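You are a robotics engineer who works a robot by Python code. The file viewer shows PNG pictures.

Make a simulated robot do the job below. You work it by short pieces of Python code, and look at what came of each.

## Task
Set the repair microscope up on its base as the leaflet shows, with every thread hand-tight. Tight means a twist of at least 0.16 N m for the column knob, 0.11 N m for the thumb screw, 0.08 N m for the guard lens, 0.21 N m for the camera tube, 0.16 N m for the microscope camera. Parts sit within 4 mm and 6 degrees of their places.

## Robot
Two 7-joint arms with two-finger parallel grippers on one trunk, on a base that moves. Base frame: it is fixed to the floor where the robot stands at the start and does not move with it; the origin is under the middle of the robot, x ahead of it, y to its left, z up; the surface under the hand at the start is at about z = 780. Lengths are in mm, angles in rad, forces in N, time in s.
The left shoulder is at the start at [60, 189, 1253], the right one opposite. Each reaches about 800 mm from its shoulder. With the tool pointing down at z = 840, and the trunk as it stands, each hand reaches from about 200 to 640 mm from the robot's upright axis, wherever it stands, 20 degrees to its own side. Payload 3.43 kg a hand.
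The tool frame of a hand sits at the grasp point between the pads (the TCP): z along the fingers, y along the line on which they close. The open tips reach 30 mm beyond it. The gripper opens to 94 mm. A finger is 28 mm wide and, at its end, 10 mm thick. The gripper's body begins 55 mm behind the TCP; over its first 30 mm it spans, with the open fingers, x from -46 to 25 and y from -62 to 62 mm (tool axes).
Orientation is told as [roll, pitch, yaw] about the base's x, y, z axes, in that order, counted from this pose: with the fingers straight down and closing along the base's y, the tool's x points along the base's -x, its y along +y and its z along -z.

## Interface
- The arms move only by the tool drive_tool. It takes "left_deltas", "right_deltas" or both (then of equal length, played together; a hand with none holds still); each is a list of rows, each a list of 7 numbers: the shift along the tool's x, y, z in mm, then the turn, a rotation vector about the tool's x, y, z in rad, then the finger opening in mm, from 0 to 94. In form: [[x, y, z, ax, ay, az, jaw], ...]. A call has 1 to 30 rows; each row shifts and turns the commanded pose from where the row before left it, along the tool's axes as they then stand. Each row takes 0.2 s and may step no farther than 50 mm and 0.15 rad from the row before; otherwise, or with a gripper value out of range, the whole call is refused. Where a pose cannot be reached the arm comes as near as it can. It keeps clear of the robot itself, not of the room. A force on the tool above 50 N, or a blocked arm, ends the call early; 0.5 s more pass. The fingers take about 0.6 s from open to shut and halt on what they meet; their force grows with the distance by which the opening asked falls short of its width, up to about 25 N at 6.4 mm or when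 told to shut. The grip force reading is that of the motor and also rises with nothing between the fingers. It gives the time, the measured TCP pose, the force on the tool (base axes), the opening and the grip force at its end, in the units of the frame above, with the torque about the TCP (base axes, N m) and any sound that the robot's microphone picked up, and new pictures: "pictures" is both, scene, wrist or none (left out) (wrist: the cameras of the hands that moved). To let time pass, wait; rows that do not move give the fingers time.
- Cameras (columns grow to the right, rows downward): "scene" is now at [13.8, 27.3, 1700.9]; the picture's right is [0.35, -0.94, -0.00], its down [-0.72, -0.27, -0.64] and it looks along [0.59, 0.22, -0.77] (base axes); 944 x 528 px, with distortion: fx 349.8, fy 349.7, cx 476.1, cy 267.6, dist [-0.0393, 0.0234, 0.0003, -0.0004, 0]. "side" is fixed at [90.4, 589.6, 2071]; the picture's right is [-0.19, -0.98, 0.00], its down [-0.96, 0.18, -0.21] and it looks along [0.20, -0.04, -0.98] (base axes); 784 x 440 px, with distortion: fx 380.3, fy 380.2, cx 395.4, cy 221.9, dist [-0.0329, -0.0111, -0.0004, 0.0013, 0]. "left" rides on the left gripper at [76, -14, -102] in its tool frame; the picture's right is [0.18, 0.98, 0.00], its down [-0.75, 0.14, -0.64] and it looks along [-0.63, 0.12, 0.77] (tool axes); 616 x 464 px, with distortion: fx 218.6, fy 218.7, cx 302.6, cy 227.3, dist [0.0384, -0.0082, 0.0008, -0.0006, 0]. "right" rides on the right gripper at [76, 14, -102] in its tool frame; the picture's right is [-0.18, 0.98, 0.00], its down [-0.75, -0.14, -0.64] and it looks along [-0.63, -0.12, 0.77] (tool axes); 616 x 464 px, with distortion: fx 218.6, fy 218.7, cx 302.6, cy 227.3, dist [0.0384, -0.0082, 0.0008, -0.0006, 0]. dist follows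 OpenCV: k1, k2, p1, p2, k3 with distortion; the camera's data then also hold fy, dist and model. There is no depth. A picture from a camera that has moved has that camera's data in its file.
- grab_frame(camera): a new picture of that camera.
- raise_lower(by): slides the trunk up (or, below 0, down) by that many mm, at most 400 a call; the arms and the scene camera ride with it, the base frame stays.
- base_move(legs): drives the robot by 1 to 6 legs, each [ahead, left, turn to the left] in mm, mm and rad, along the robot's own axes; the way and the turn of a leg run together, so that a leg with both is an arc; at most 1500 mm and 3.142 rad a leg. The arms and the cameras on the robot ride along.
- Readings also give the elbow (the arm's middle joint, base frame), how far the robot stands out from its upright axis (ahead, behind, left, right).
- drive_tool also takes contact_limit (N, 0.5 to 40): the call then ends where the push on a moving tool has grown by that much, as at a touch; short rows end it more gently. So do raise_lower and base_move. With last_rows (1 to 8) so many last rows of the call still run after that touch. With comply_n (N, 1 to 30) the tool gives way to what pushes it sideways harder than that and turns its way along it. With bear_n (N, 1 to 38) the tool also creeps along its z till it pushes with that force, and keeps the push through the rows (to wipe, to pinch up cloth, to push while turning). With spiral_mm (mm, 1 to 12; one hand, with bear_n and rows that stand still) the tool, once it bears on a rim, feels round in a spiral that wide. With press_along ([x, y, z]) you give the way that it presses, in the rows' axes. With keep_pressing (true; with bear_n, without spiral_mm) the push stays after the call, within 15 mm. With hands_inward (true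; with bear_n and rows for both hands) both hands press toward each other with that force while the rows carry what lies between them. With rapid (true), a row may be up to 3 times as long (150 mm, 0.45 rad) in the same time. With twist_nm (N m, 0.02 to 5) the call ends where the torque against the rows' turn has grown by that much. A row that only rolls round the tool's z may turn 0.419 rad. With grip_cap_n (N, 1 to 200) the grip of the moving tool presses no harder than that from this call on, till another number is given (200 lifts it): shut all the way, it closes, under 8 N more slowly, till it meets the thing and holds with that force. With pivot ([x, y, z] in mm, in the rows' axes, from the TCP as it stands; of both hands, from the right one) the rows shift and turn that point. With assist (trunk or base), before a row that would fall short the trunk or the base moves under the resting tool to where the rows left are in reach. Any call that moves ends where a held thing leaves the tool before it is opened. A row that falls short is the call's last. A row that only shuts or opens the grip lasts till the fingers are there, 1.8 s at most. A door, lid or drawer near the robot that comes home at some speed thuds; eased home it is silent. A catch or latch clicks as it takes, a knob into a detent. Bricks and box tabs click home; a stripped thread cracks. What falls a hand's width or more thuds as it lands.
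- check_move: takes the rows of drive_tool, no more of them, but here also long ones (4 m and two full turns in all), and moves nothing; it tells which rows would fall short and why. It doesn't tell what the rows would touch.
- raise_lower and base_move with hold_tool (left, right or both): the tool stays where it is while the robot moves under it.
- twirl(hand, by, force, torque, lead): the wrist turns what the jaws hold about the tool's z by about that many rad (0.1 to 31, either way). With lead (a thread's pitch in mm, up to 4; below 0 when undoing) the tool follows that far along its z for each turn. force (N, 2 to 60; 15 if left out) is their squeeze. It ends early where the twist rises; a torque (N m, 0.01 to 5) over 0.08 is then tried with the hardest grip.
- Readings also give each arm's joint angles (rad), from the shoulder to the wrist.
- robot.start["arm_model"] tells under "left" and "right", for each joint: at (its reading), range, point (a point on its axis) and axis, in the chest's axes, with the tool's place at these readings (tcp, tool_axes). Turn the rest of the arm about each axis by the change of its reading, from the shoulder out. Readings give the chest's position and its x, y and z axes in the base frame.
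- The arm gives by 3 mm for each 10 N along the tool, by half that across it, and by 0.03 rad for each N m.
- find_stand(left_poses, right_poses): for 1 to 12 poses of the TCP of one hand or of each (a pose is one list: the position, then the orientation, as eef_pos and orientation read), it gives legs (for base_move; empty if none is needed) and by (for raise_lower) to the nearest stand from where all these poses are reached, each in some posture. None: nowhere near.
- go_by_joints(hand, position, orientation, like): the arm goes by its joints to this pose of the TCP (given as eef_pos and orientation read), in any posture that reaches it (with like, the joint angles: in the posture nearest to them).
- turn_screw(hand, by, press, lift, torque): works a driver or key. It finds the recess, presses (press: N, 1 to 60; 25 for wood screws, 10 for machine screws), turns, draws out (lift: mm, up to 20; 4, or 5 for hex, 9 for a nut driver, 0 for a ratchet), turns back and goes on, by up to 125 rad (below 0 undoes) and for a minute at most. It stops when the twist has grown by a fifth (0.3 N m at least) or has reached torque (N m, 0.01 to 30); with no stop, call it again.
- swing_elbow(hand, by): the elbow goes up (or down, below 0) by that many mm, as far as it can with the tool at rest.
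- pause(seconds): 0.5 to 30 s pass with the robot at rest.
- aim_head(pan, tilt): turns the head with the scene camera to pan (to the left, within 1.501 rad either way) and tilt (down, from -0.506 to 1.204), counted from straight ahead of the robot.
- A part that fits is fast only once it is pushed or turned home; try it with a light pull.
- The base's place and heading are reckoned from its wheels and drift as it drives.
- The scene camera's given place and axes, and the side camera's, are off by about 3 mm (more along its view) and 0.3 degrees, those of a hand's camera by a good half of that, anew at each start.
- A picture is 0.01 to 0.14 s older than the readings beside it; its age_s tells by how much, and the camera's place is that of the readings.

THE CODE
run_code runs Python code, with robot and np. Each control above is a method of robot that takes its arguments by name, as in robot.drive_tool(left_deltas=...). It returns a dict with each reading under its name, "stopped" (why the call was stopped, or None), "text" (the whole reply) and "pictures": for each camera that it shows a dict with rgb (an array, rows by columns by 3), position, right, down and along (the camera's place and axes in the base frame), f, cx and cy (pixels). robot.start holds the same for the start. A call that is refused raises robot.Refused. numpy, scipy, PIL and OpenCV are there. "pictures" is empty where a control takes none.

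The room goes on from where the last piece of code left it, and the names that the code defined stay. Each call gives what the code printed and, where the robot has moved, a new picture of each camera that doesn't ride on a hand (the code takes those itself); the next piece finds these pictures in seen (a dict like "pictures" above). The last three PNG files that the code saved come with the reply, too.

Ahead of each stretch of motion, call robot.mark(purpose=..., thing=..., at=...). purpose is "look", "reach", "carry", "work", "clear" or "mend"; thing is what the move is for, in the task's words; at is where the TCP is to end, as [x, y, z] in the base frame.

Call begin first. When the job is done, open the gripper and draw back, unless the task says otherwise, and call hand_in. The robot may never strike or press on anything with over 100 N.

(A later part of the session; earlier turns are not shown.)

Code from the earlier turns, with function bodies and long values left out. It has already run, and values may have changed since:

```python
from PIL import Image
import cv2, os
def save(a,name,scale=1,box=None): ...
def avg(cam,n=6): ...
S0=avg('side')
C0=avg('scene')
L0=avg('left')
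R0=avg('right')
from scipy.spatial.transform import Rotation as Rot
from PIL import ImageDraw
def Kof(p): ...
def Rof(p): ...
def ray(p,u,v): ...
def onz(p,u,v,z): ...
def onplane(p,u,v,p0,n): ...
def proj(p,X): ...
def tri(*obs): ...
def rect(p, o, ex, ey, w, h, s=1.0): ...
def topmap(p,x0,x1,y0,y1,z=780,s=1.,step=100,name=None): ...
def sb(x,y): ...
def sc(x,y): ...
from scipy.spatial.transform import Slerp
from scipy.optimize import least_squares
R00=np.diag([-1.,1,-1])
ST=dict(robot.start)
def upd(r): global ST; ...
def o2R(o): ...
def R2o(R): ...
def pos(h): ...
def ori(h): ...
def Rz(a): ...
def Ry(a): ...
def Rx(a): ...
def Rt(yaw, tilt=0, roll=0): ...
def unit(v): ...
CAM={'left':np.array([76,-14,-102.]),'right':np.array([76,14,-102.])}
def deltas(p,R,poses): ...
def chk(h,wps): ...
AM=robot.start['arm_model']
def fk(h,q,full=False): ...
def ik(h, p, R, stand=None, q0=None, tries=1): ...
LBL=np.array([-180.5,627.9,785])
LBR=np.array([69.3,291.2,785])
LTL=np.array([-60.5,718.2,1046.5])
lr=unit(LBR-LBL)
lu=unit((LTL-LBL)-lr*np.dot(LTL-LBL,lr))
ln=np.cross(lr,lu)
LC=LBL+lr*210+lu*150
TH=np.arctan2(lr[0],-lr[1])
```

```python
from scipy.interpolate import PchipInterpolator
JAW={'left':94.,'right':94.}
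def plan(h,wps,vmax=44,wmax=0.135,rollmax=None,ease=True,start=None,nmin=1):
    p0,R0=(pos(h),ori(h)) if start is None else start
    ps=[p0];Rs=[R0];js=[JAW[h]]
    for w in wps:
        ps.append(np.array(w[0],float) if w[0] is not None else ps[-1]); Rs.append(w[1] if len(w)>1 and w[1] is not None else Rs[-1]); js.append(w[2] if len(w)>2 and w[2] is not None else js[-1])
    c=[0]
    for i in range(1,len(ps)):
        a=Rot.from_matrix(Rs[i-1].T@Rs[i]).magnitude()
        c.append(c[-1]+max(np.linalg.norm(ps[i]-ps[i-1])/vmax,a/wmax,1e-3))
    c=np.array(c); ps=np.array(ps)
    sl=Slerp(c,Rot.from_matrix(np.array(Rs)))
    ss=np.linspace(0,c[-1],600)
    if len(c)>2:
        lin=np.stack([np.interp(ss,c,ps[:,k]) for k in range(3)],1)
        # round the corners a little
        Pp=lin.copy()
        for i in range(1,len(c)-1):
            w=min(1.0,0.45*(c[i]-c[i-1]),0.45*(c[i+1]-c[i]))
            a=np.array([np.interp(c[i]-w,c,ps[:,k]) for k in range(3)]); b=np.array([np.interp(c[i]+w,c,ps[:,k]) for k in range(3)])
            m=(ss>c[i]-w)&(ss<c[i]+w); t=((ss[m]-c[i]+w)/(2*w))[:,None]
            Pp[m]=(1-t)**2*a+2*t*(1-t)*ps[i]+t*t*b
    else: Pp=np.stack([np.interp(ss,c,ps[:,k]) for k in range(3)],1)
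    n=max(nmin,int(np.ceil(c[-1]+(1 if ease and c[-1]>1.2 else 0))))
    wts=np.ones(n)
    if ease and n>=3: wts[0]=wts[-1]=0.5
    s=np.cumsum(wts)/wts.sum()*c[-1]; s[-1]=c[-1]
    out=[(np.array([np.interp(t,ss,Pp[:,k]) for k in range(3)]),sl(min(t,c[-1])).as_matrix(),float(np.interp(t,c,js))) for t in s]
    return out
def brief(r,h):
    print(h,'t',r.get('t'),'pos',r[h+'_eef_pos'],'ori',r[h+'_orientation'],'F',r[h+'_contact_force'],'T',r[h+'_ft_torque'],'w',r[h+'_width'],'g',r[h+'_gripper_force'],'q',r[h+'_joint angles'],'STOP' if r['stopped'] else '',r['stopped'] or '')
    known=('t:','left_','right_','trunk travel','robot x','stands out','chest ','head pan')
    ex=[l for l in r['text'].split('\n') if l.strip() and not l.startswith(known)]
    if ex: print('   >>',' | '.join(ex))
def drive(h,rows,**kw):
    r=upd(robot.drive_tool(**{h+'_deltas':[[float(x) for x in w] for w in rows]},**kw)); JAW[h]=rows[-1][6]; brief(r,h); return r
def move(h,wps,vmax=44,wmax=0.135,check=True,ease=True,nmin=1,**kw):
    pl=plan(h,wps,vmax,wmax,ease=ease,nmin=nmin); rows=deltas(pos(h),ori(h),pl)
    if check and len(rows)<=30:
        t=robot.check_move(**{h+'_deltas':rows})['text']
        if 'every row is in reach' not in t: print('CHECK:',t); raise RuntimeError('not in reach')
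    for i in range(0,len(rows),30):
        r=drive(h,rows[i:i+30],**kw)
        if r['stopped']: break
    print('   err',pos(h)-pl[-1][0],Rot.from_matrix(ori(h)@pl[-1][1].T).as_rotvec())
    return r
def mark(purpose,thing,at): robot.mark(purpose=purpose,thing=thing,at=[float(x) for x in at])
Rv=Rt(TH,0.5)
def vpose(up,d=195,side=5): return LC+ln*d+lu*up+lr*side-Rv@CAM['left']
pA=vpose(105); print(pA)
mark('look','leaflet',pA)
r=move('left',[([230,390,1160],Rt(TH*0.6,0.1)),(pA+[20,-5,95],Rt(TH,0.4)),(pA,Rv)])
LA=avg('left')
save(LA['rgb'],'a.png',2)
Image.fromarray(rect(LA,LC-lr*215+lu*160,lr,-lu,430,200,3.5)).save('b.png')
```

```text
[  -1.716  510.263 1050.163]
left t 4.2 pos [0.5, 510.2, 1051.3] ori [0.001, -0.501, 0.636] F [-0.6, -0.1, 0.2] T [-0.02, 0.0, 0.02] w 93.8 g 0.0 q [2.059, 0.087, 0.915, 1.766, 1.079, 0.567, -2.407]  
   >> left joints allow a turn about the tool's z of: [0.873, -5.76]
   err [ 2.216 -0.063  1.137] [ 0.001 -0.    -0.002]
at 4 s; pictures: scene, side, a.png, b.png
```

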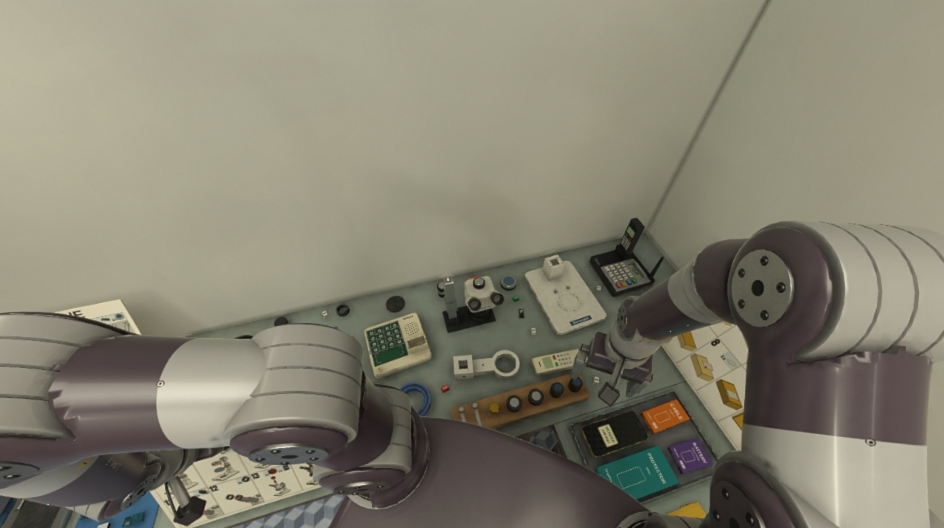

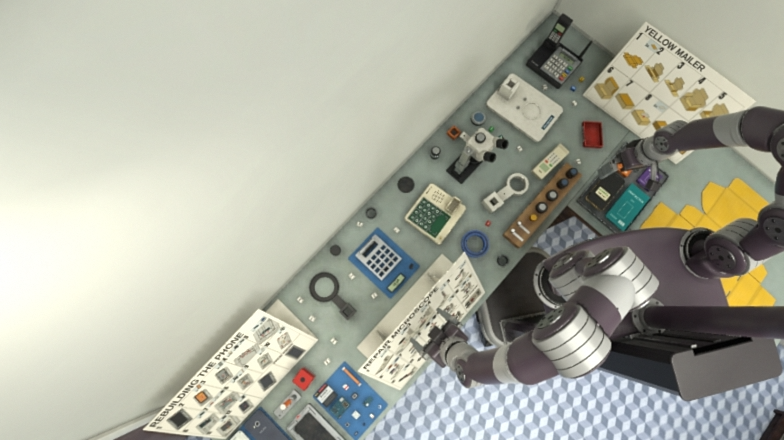

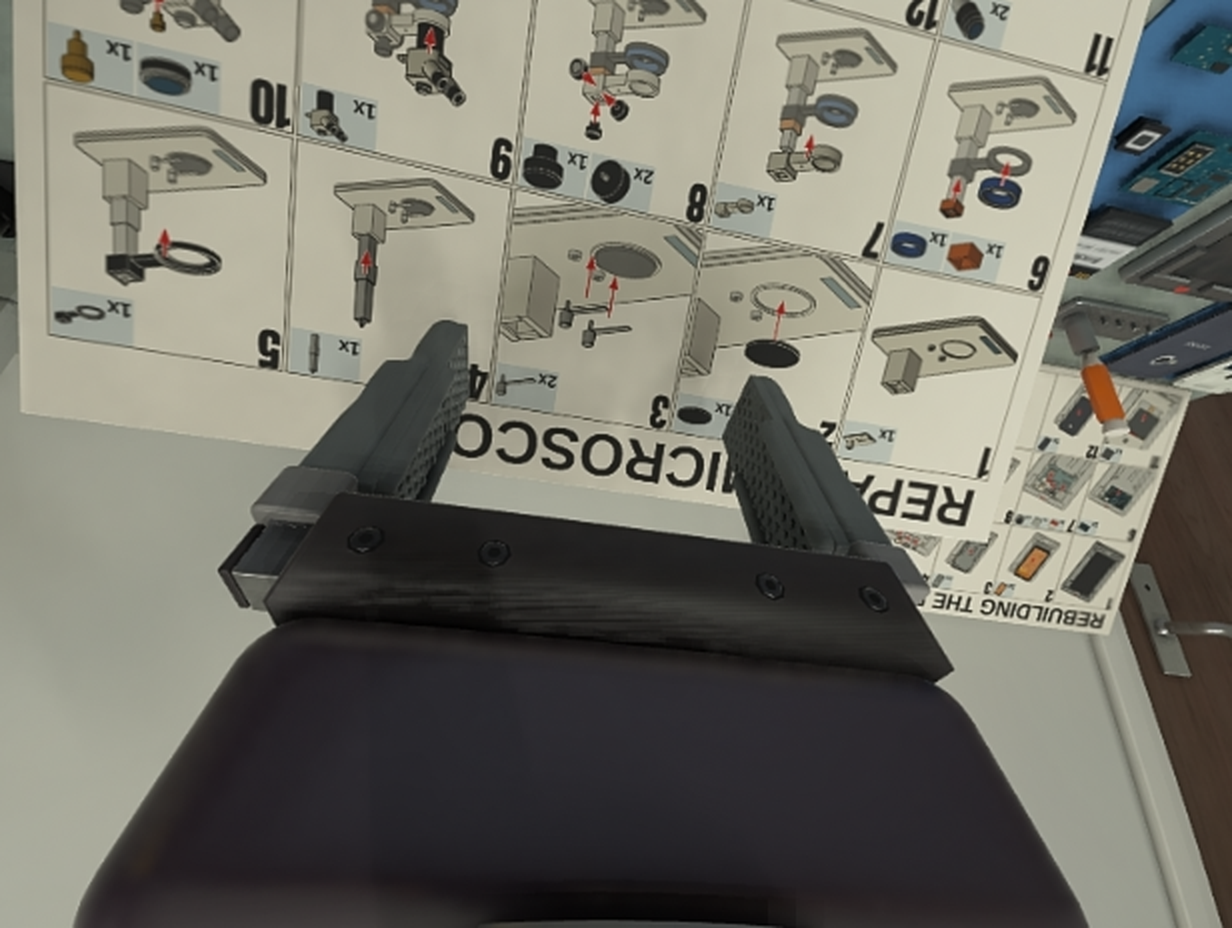

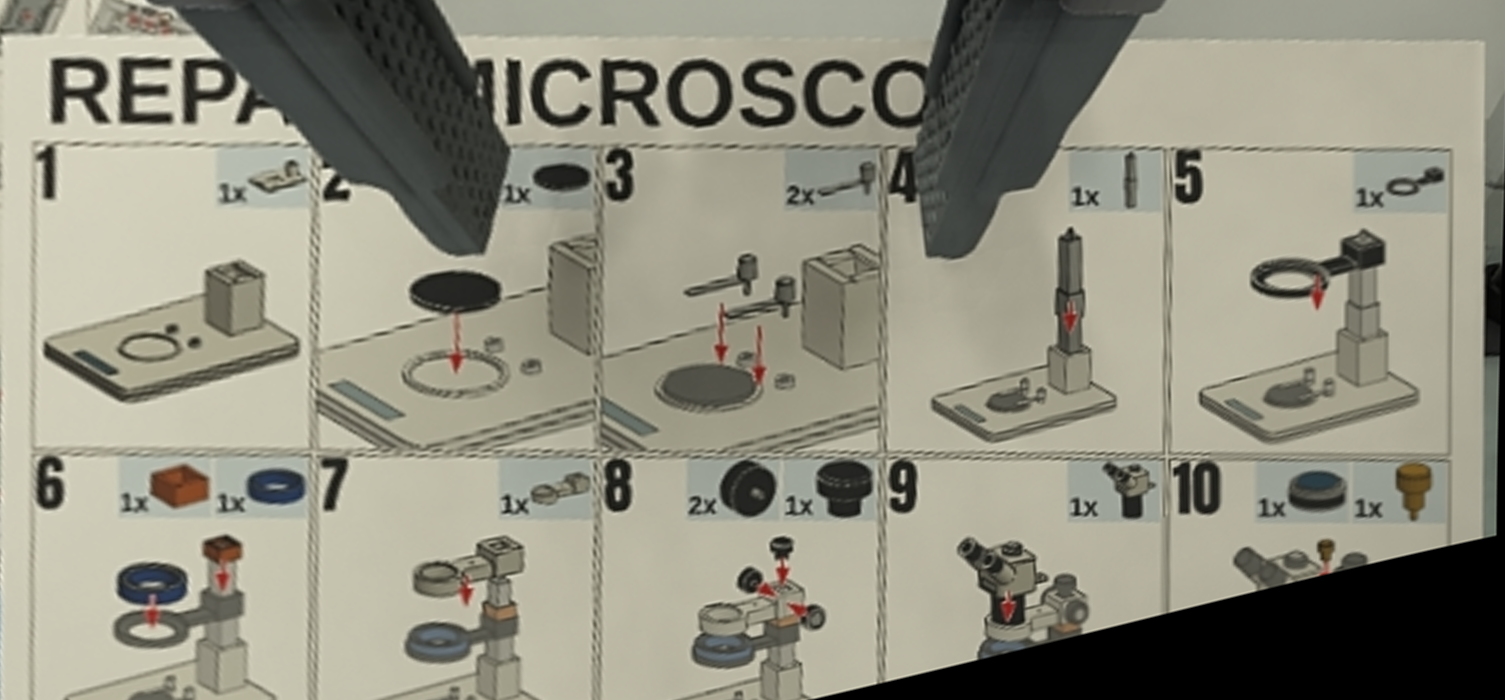

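```python
S1=avg('side');C1=avg('scene')
pB=vpose(-15,d=190,side=15); print(pB)
mark('look','leaflet',pB)
r=move('left',[(pB,Rv)])
LB=avg('left',10)
Image.fromarray(rect(LB,LC-lr*215+lu*40,lr,-lu,430,200,3.5)).save('a.png')
Image.fromarray(rect(LB,LC-lr*210+lu*35,lr,-lu,250,185,6)).save('b.png')
Image.fromarray(rect(LB,LC-lr*(-35)+lu*35,lr,-lu,175,185,6.5)).save('c.png')
```

```text
[-40.27  469.208 943.613]
left t 5.5 pos [-43.4, 468.6, 943.2] ori [-0.001, -0.498, 0.641] F [-0.1, 0.1, 0.0] T [0.0, -0.02, -0.01] w 93.8 g 0.2 q [2.262, 0.284, 1.216, 1.47, 1.22, 0.532, -2.796]  
   >> left joints allow a turn about the tool's z of: [0.524, -6.283]
   err [-3.13  -0.608 -0.413] [-0.002  0.001  0.002]
at 6 s; pictures: scene, side, a.png, b.png, c.png
```

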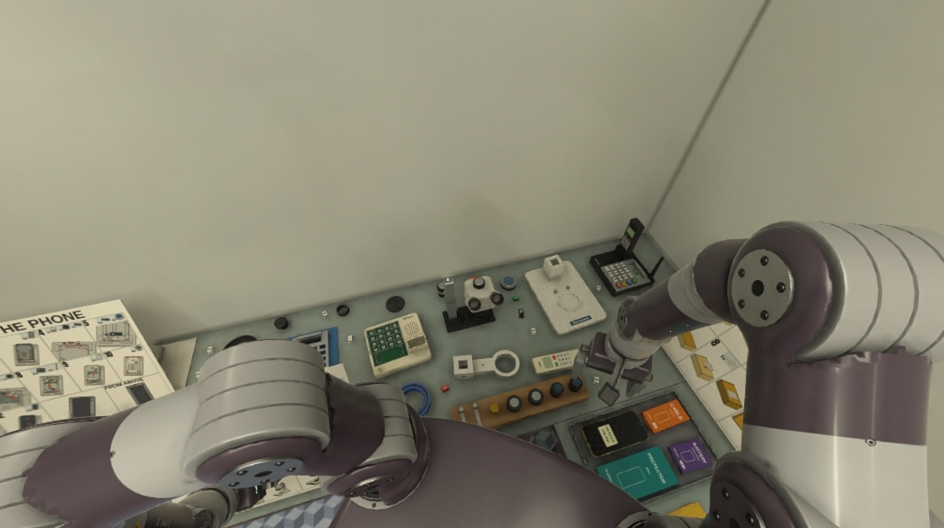

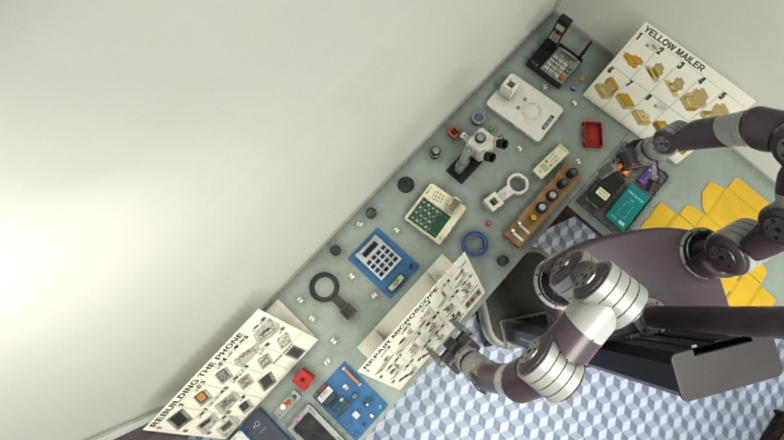

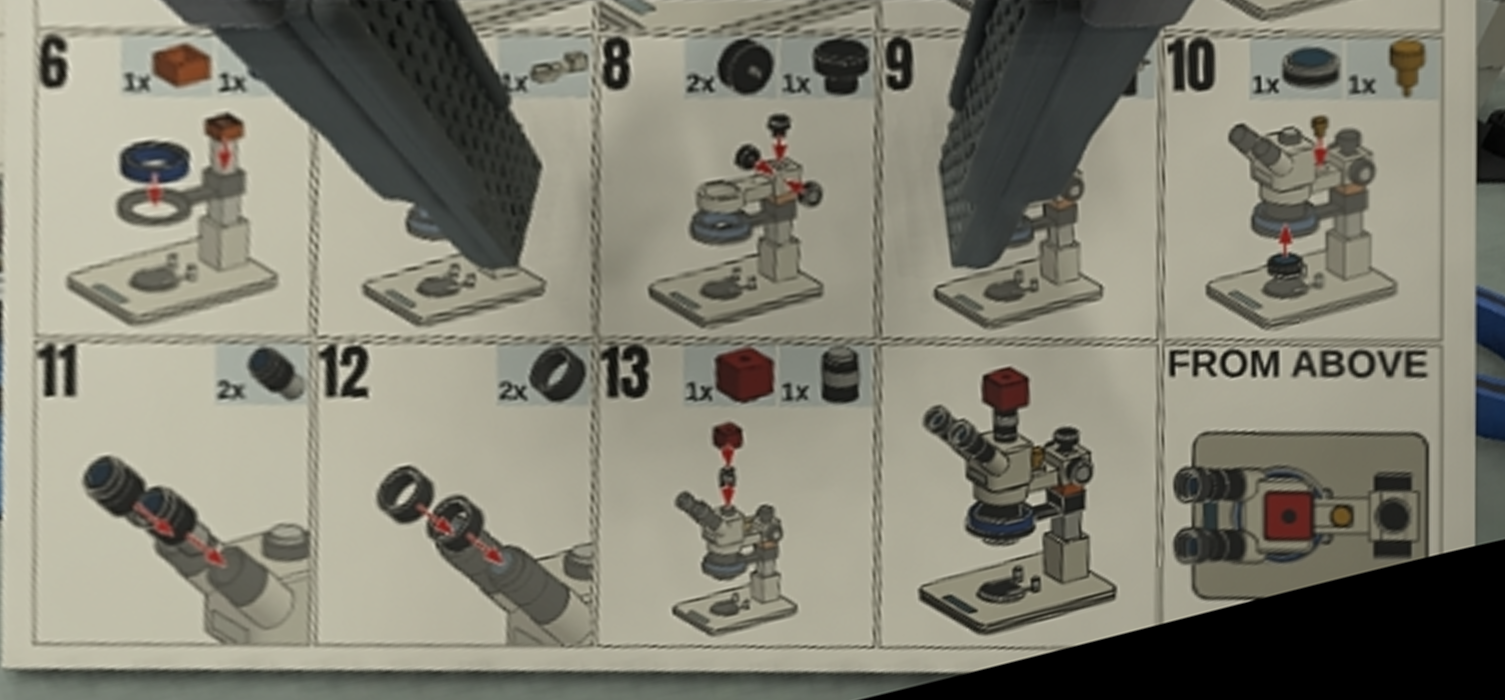

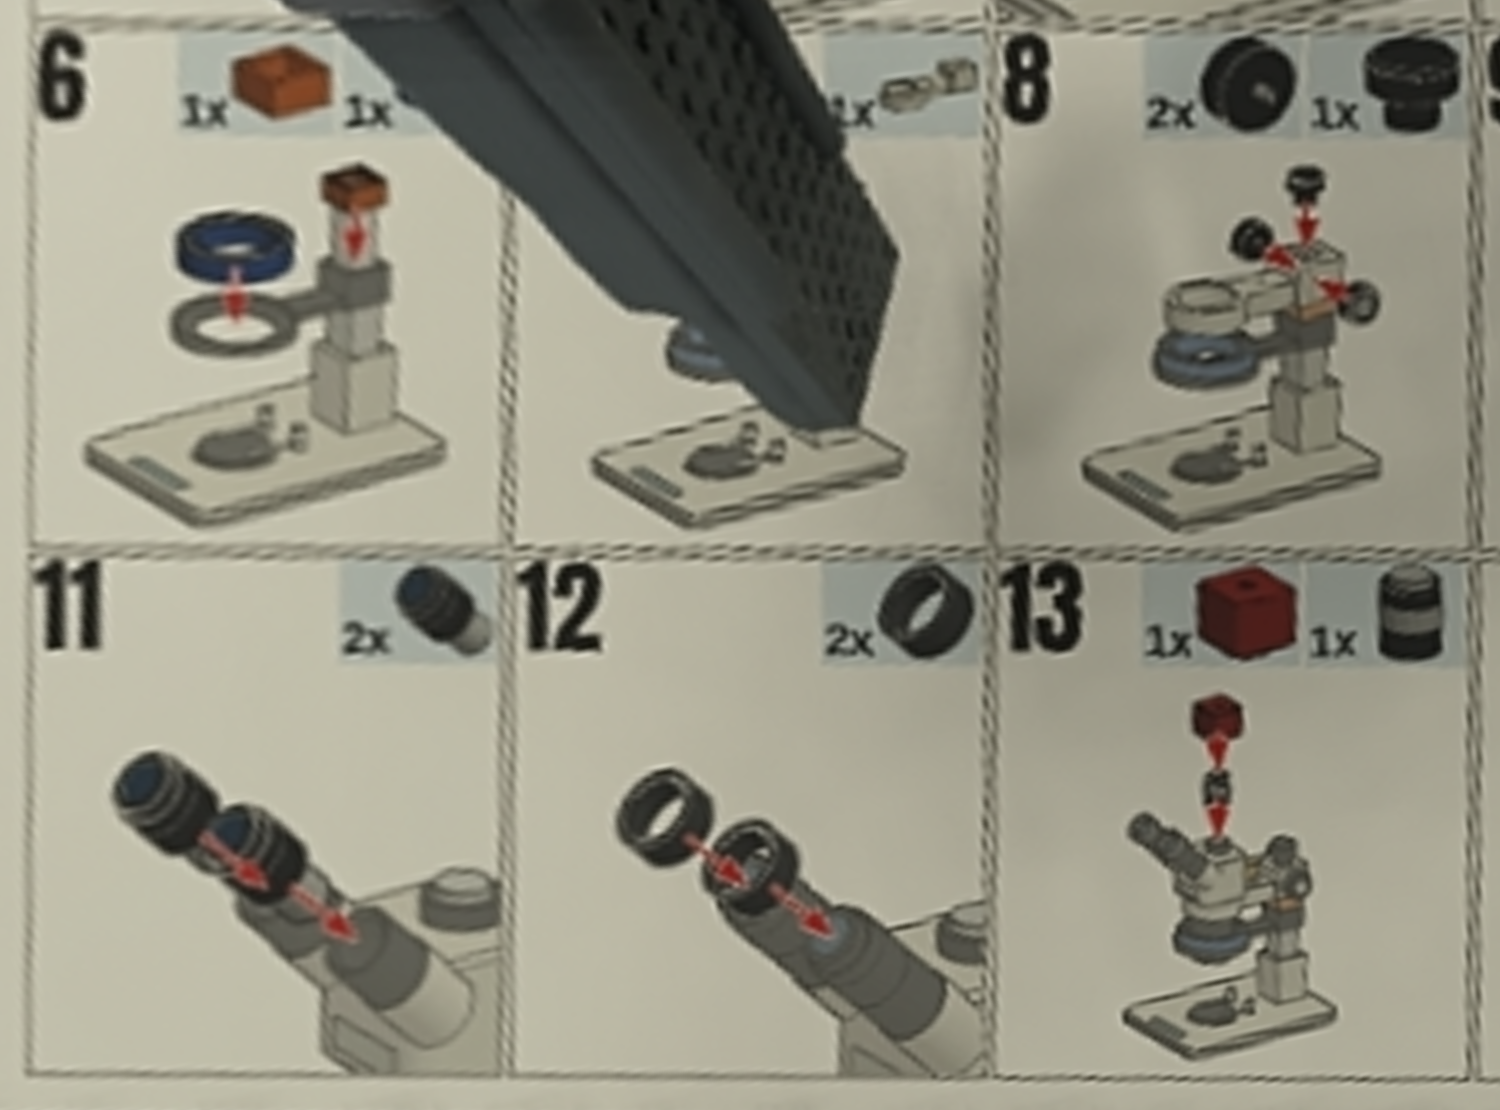

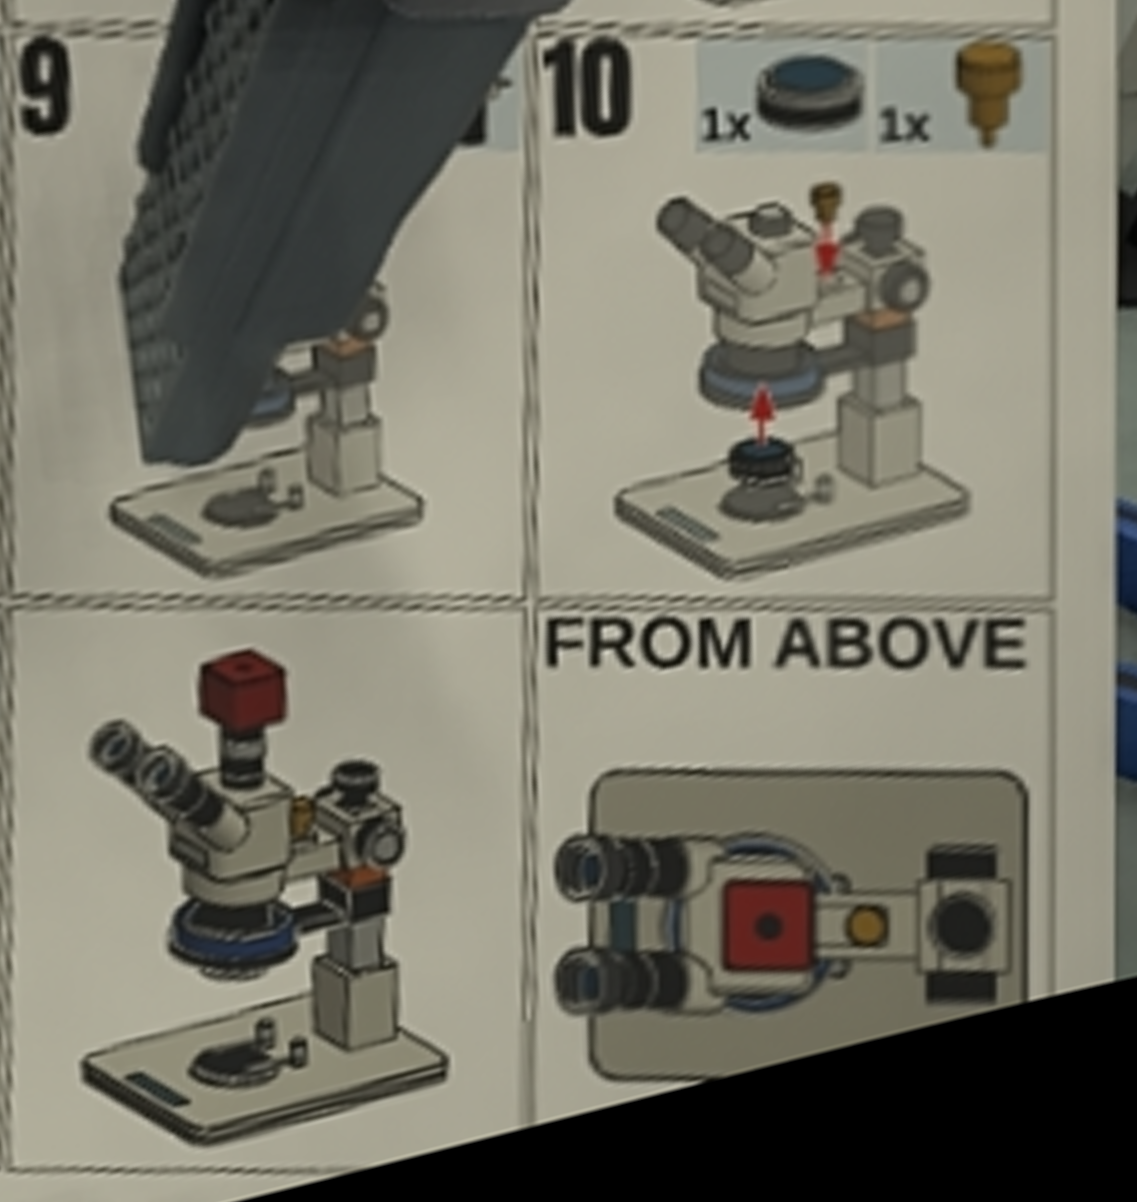

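```python
Image.fromarray(rect(LA,LC-lr*125+lu*120,lr,-lu,165,90,9)).save('a.png')
Image.fromarray(rect(LA,LC+lr*35+lu*120,lr,-lu,165,90,9)).save('b.png')
Image.fromarray(rect(LA,LC-lr*208+lu*32,lr,-lu,330,80,4.7)).save('c.png')
```

```text
at 6 s; pictures: a.png, b.png, c.png
```

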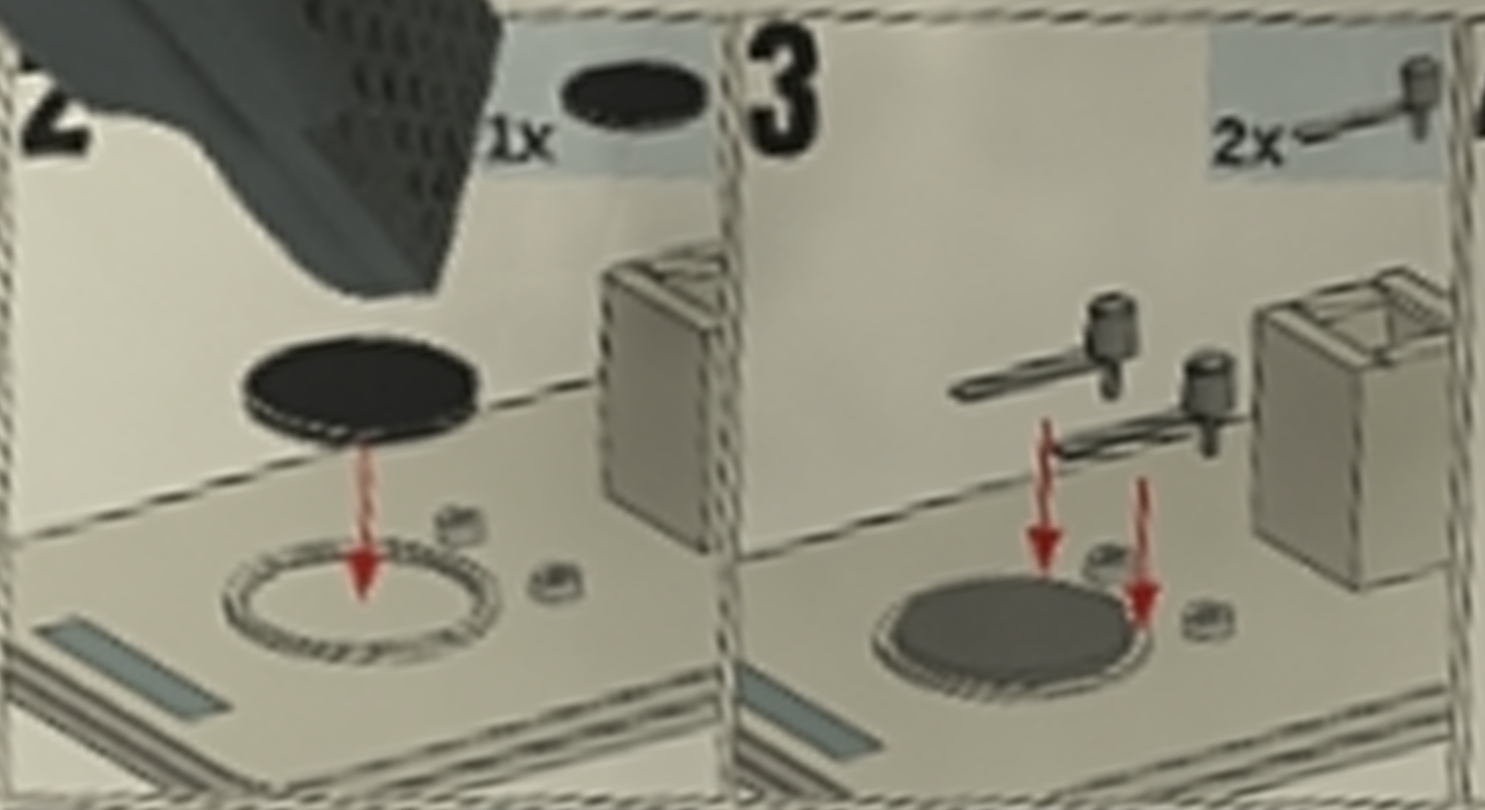

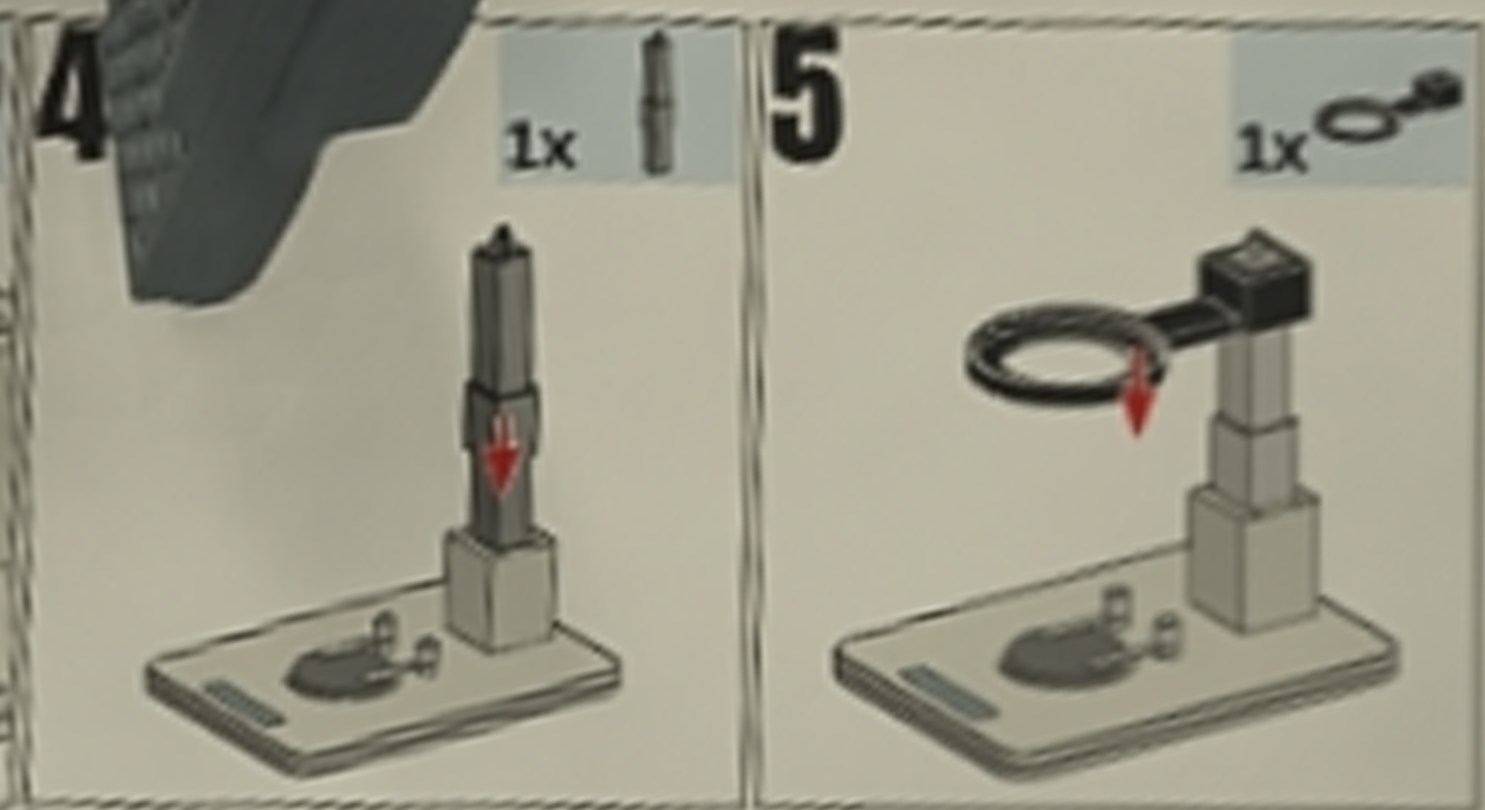

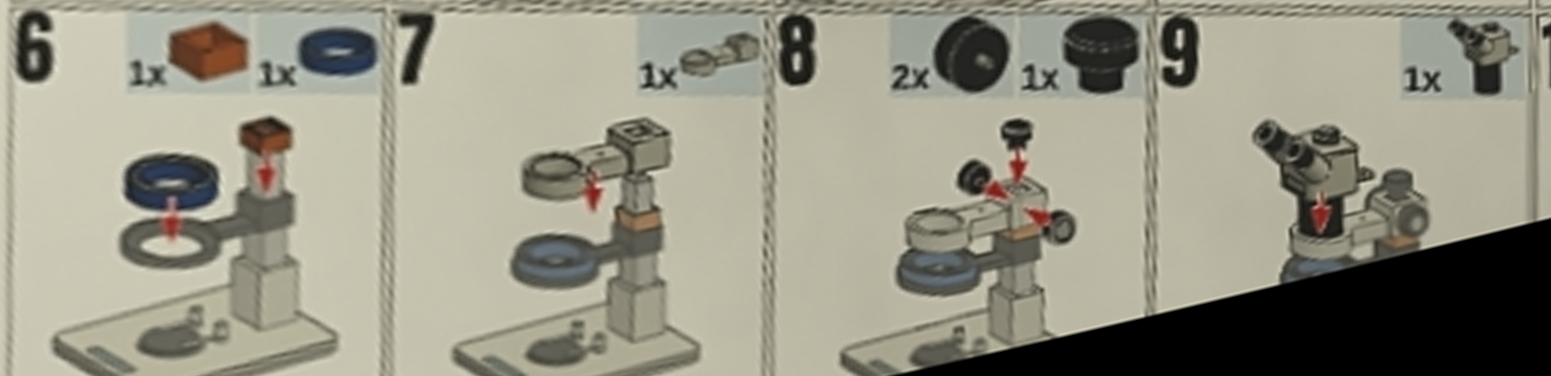

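```python
S2=avg('side',10);C2=avg('scene',10)
save(C2['rgb'],'a.png',7,(420,235,630,400))
save(S2['rgb'],'b.png',7,(410,60,610,230))
im=Image.fromarray(L0['rgb'][::-1,::-1].copy()).crop((616-400,464-270,616-110,464)); im.resize((im.width*5,im.height*5),Image.LANCZOS).save('c.png')
```

```text
at 6 s; pictures: a.png, b.png, c.png
```

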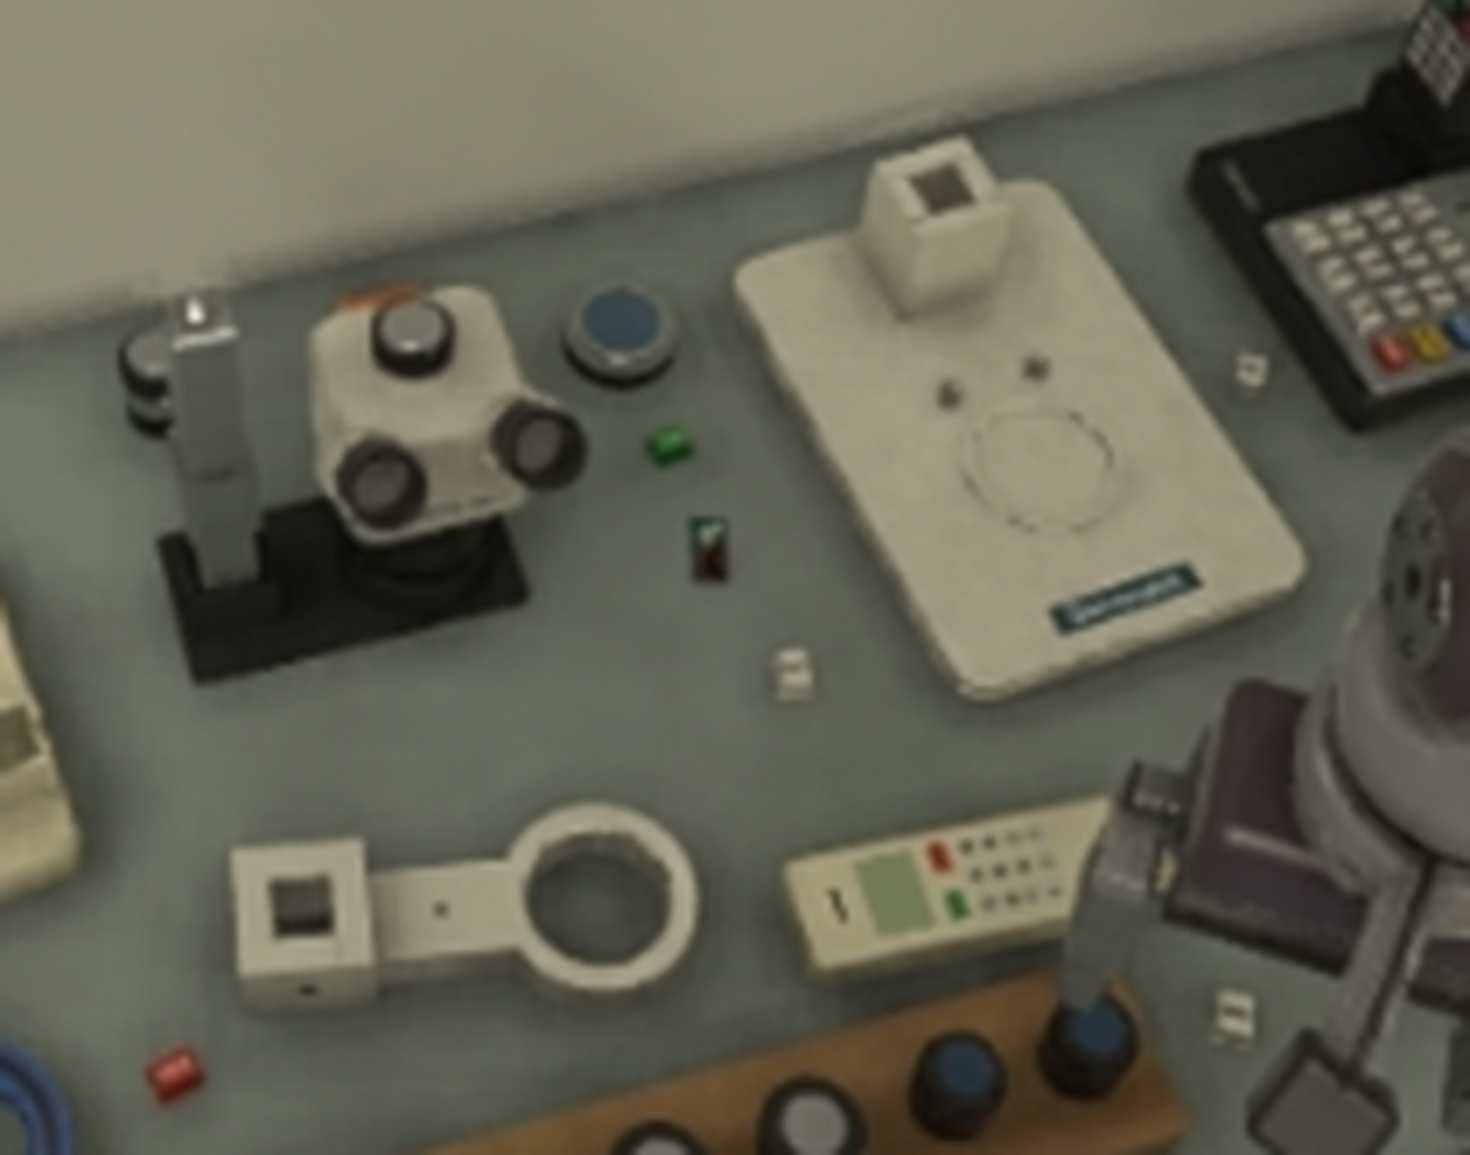

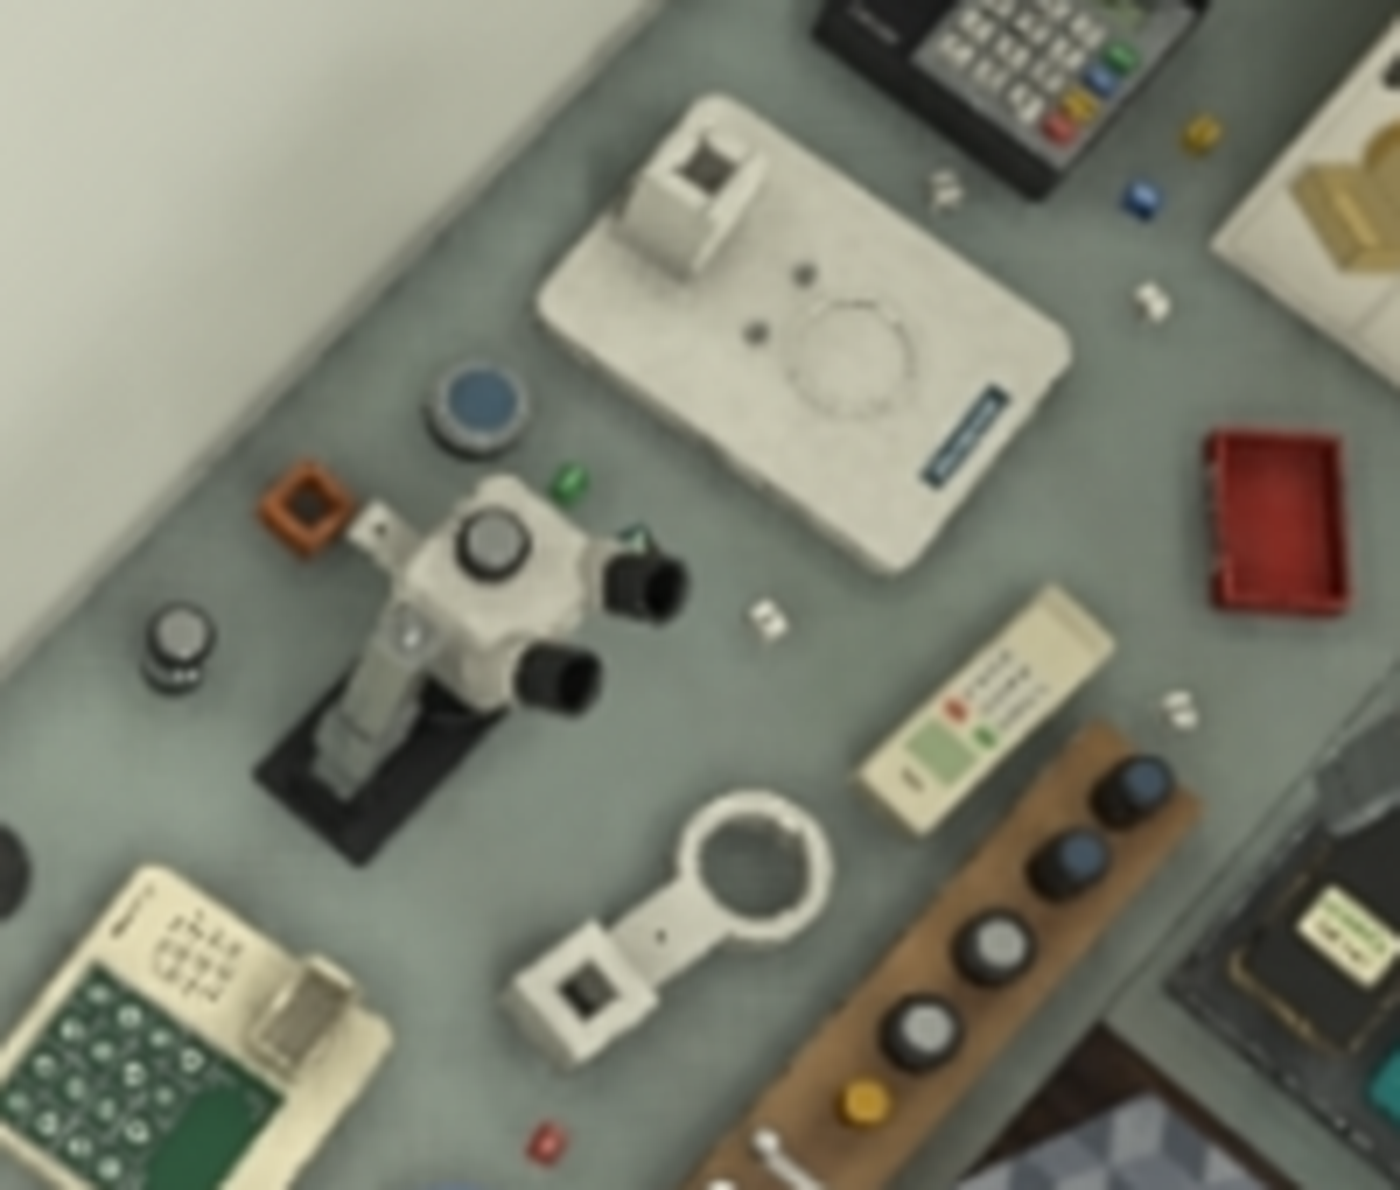

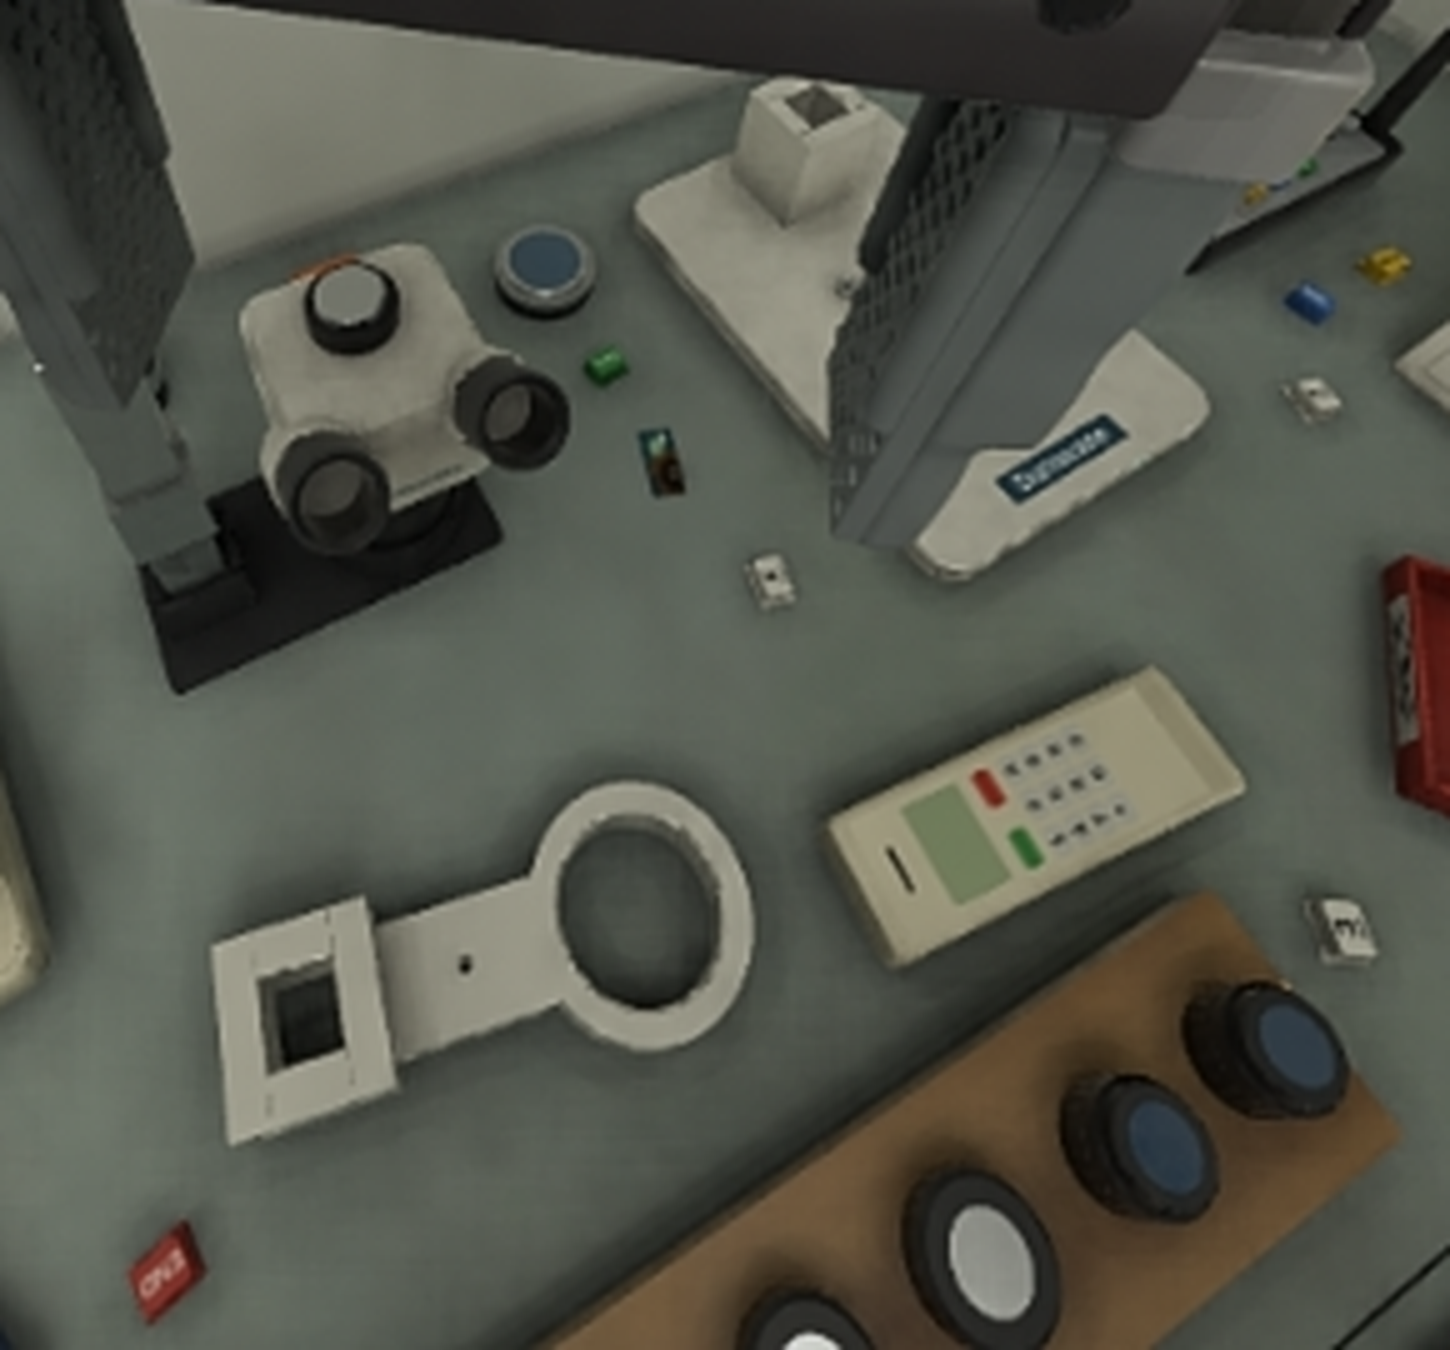

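```python
A=lambda x,y:(C2,420+x/7-.5,235+y/7-.5)
B=lambda x,y:(S2,410+x/7-.5,60+y/7-.5)
Cc=lambda x,y:(L0,615-(216+x/5-.5),463-(194+y/5-.5))
Rr=lambda x,y:(R0,x/2-.5,y/2-.5)
F={'socket':[A(939,187),B(705,167),Cc(816,103)],
'bushL':[A(950,394),B(756,333),Cc(847,288)],'bushR':[A(1035,368),B(804,274)],
'stage':[A(1043,470),B(850,358)],'label':[A(1126,600),B(965,438),Cc(1063,460),Rr(683,477)],
'guard':[A(622,318),B(483,402),Cc(545,261)],'port':[A(412,326),B(493,543),Cc(350,295),Rr(1123,486)],
'tubeL':[A(383,487),B(573,682),Cc(333,495),Rr(1170,403)],'tubeR':[A(545,449),B(660,590),Cc(520,418),Rr(1047,461)],
'stud':[A(195,305),B(410,635)],'armhole':[A(302,904),B(590,990),Cc(302,1015),Rr(1085,153)],
'armthumb':[A(441,909),B(661,936),Cc(465,965),Rr(974,209)],'armring':[A(601,896),B(756,866),Cc(641,915),Rr(882,257)],
'epR':[A(1097,1025),B(1148,778),Cc(1293,1051),Rr(647,320)],'epL':[A(962,1066),B(1083,852),Cc(1167,1152),Rr(700,270)],
'knobR':[A(812,1127),B(1005,942),Cc(990,1262),Rr(762,202)],'knobL':[B(925,1027),Rr(843,119)],'thumb':[B(866,1101),Rr(938,30)],
'ctube':[B(182,635),A(155,360)],'key':[A(794,672),B(768,619),Cc(771,578)],'end':[A(175,1072),B(547,1143),Cc(165,1275)],'key3':[A(1235,1012),B(1181,708),Cc(1347,928),Rr(591,354)]}
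W={}
for k,v in F.items():
    W[k],e=tri(*v); print(k,W[k],e)
print(onz(*B(309,505),805), onz(*B(380,528),900))
print(robot.find_stand(left_poses=[[770,15,900,0,0,0],[770,15,1050,0,0,0],[490,480,805,0,0,0.6]],right_poses=[[770,15,1000,0,0,0],[400,-100,850,0,0,0]])['text'])
```

```text
socket [758.353  49.971 867.074] [7.46, 1.42, 6.56]
bushL [691.495  21.617 809.641] [7.45, 1.93, 6.57]
bushR [717.947  -8.77  818.153] [3.64, 3.64]
stage [670.803 -23.584 809.968] [3.49, 3.49]
label [617.452 -72.531 798.185] [9.97, 1.45, 3.2, 7.96]
guard [680.12  171.124 809.524] [7.85, 2.44, 6.37]
port [550.505 226.747 936.059] [8.39, 0.94, 3.18, 6.95]
tubeL [473.774 209.639 942.012] [7.26, 1.24, 1.93, 8.73]
tubeR [510.581 159.413 941.62 ] [7.88, 0.55, 2.22, 7.93]
stud [492.22  290.333 999.962] [3.48, 3.48]
armhole [357.829 198.687 826.065] [7.85, 1.08, 1.94, 10.06]
armthumb [381.777 152.085 809.935] [7.45, 1.26, 0.87, 8.43]
armring [406.784  96.47  808.975] [9.52, 2.39, 0.54, 11.43]
epR [406.184 -88.524 844.018] [9.76, 2.37, 2.18, 10.62]
epL [375.009 -46.387 846.546] [8.19, 2.04, 0.99, 9.94]
knobR [342.033  -2.099 833.803] [6.51, 1.07, 2.34, 8.58]
knobL [304.73   44.536 827.951] [5.35, 5.35]
thumb [273.95   85.018 835.526] [4.84, 4.84]
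ctube [573.971 355.957 833.152] [2.22, 2.22]
key [538.317  52.978 801.388] [4.81, 1.78, 3.94]
end [296.761 226.104 791.939] [3.61, 3.04, 2.06]
key3 [ 453.531 -144.883  791.203] [10.8, 2.45, 1.45, 11.98]
[640.328 272.814 805.   ] [581.384 266.074 900.   ]
legs: None
by: None
at 6 s; pictures: scene, side
```

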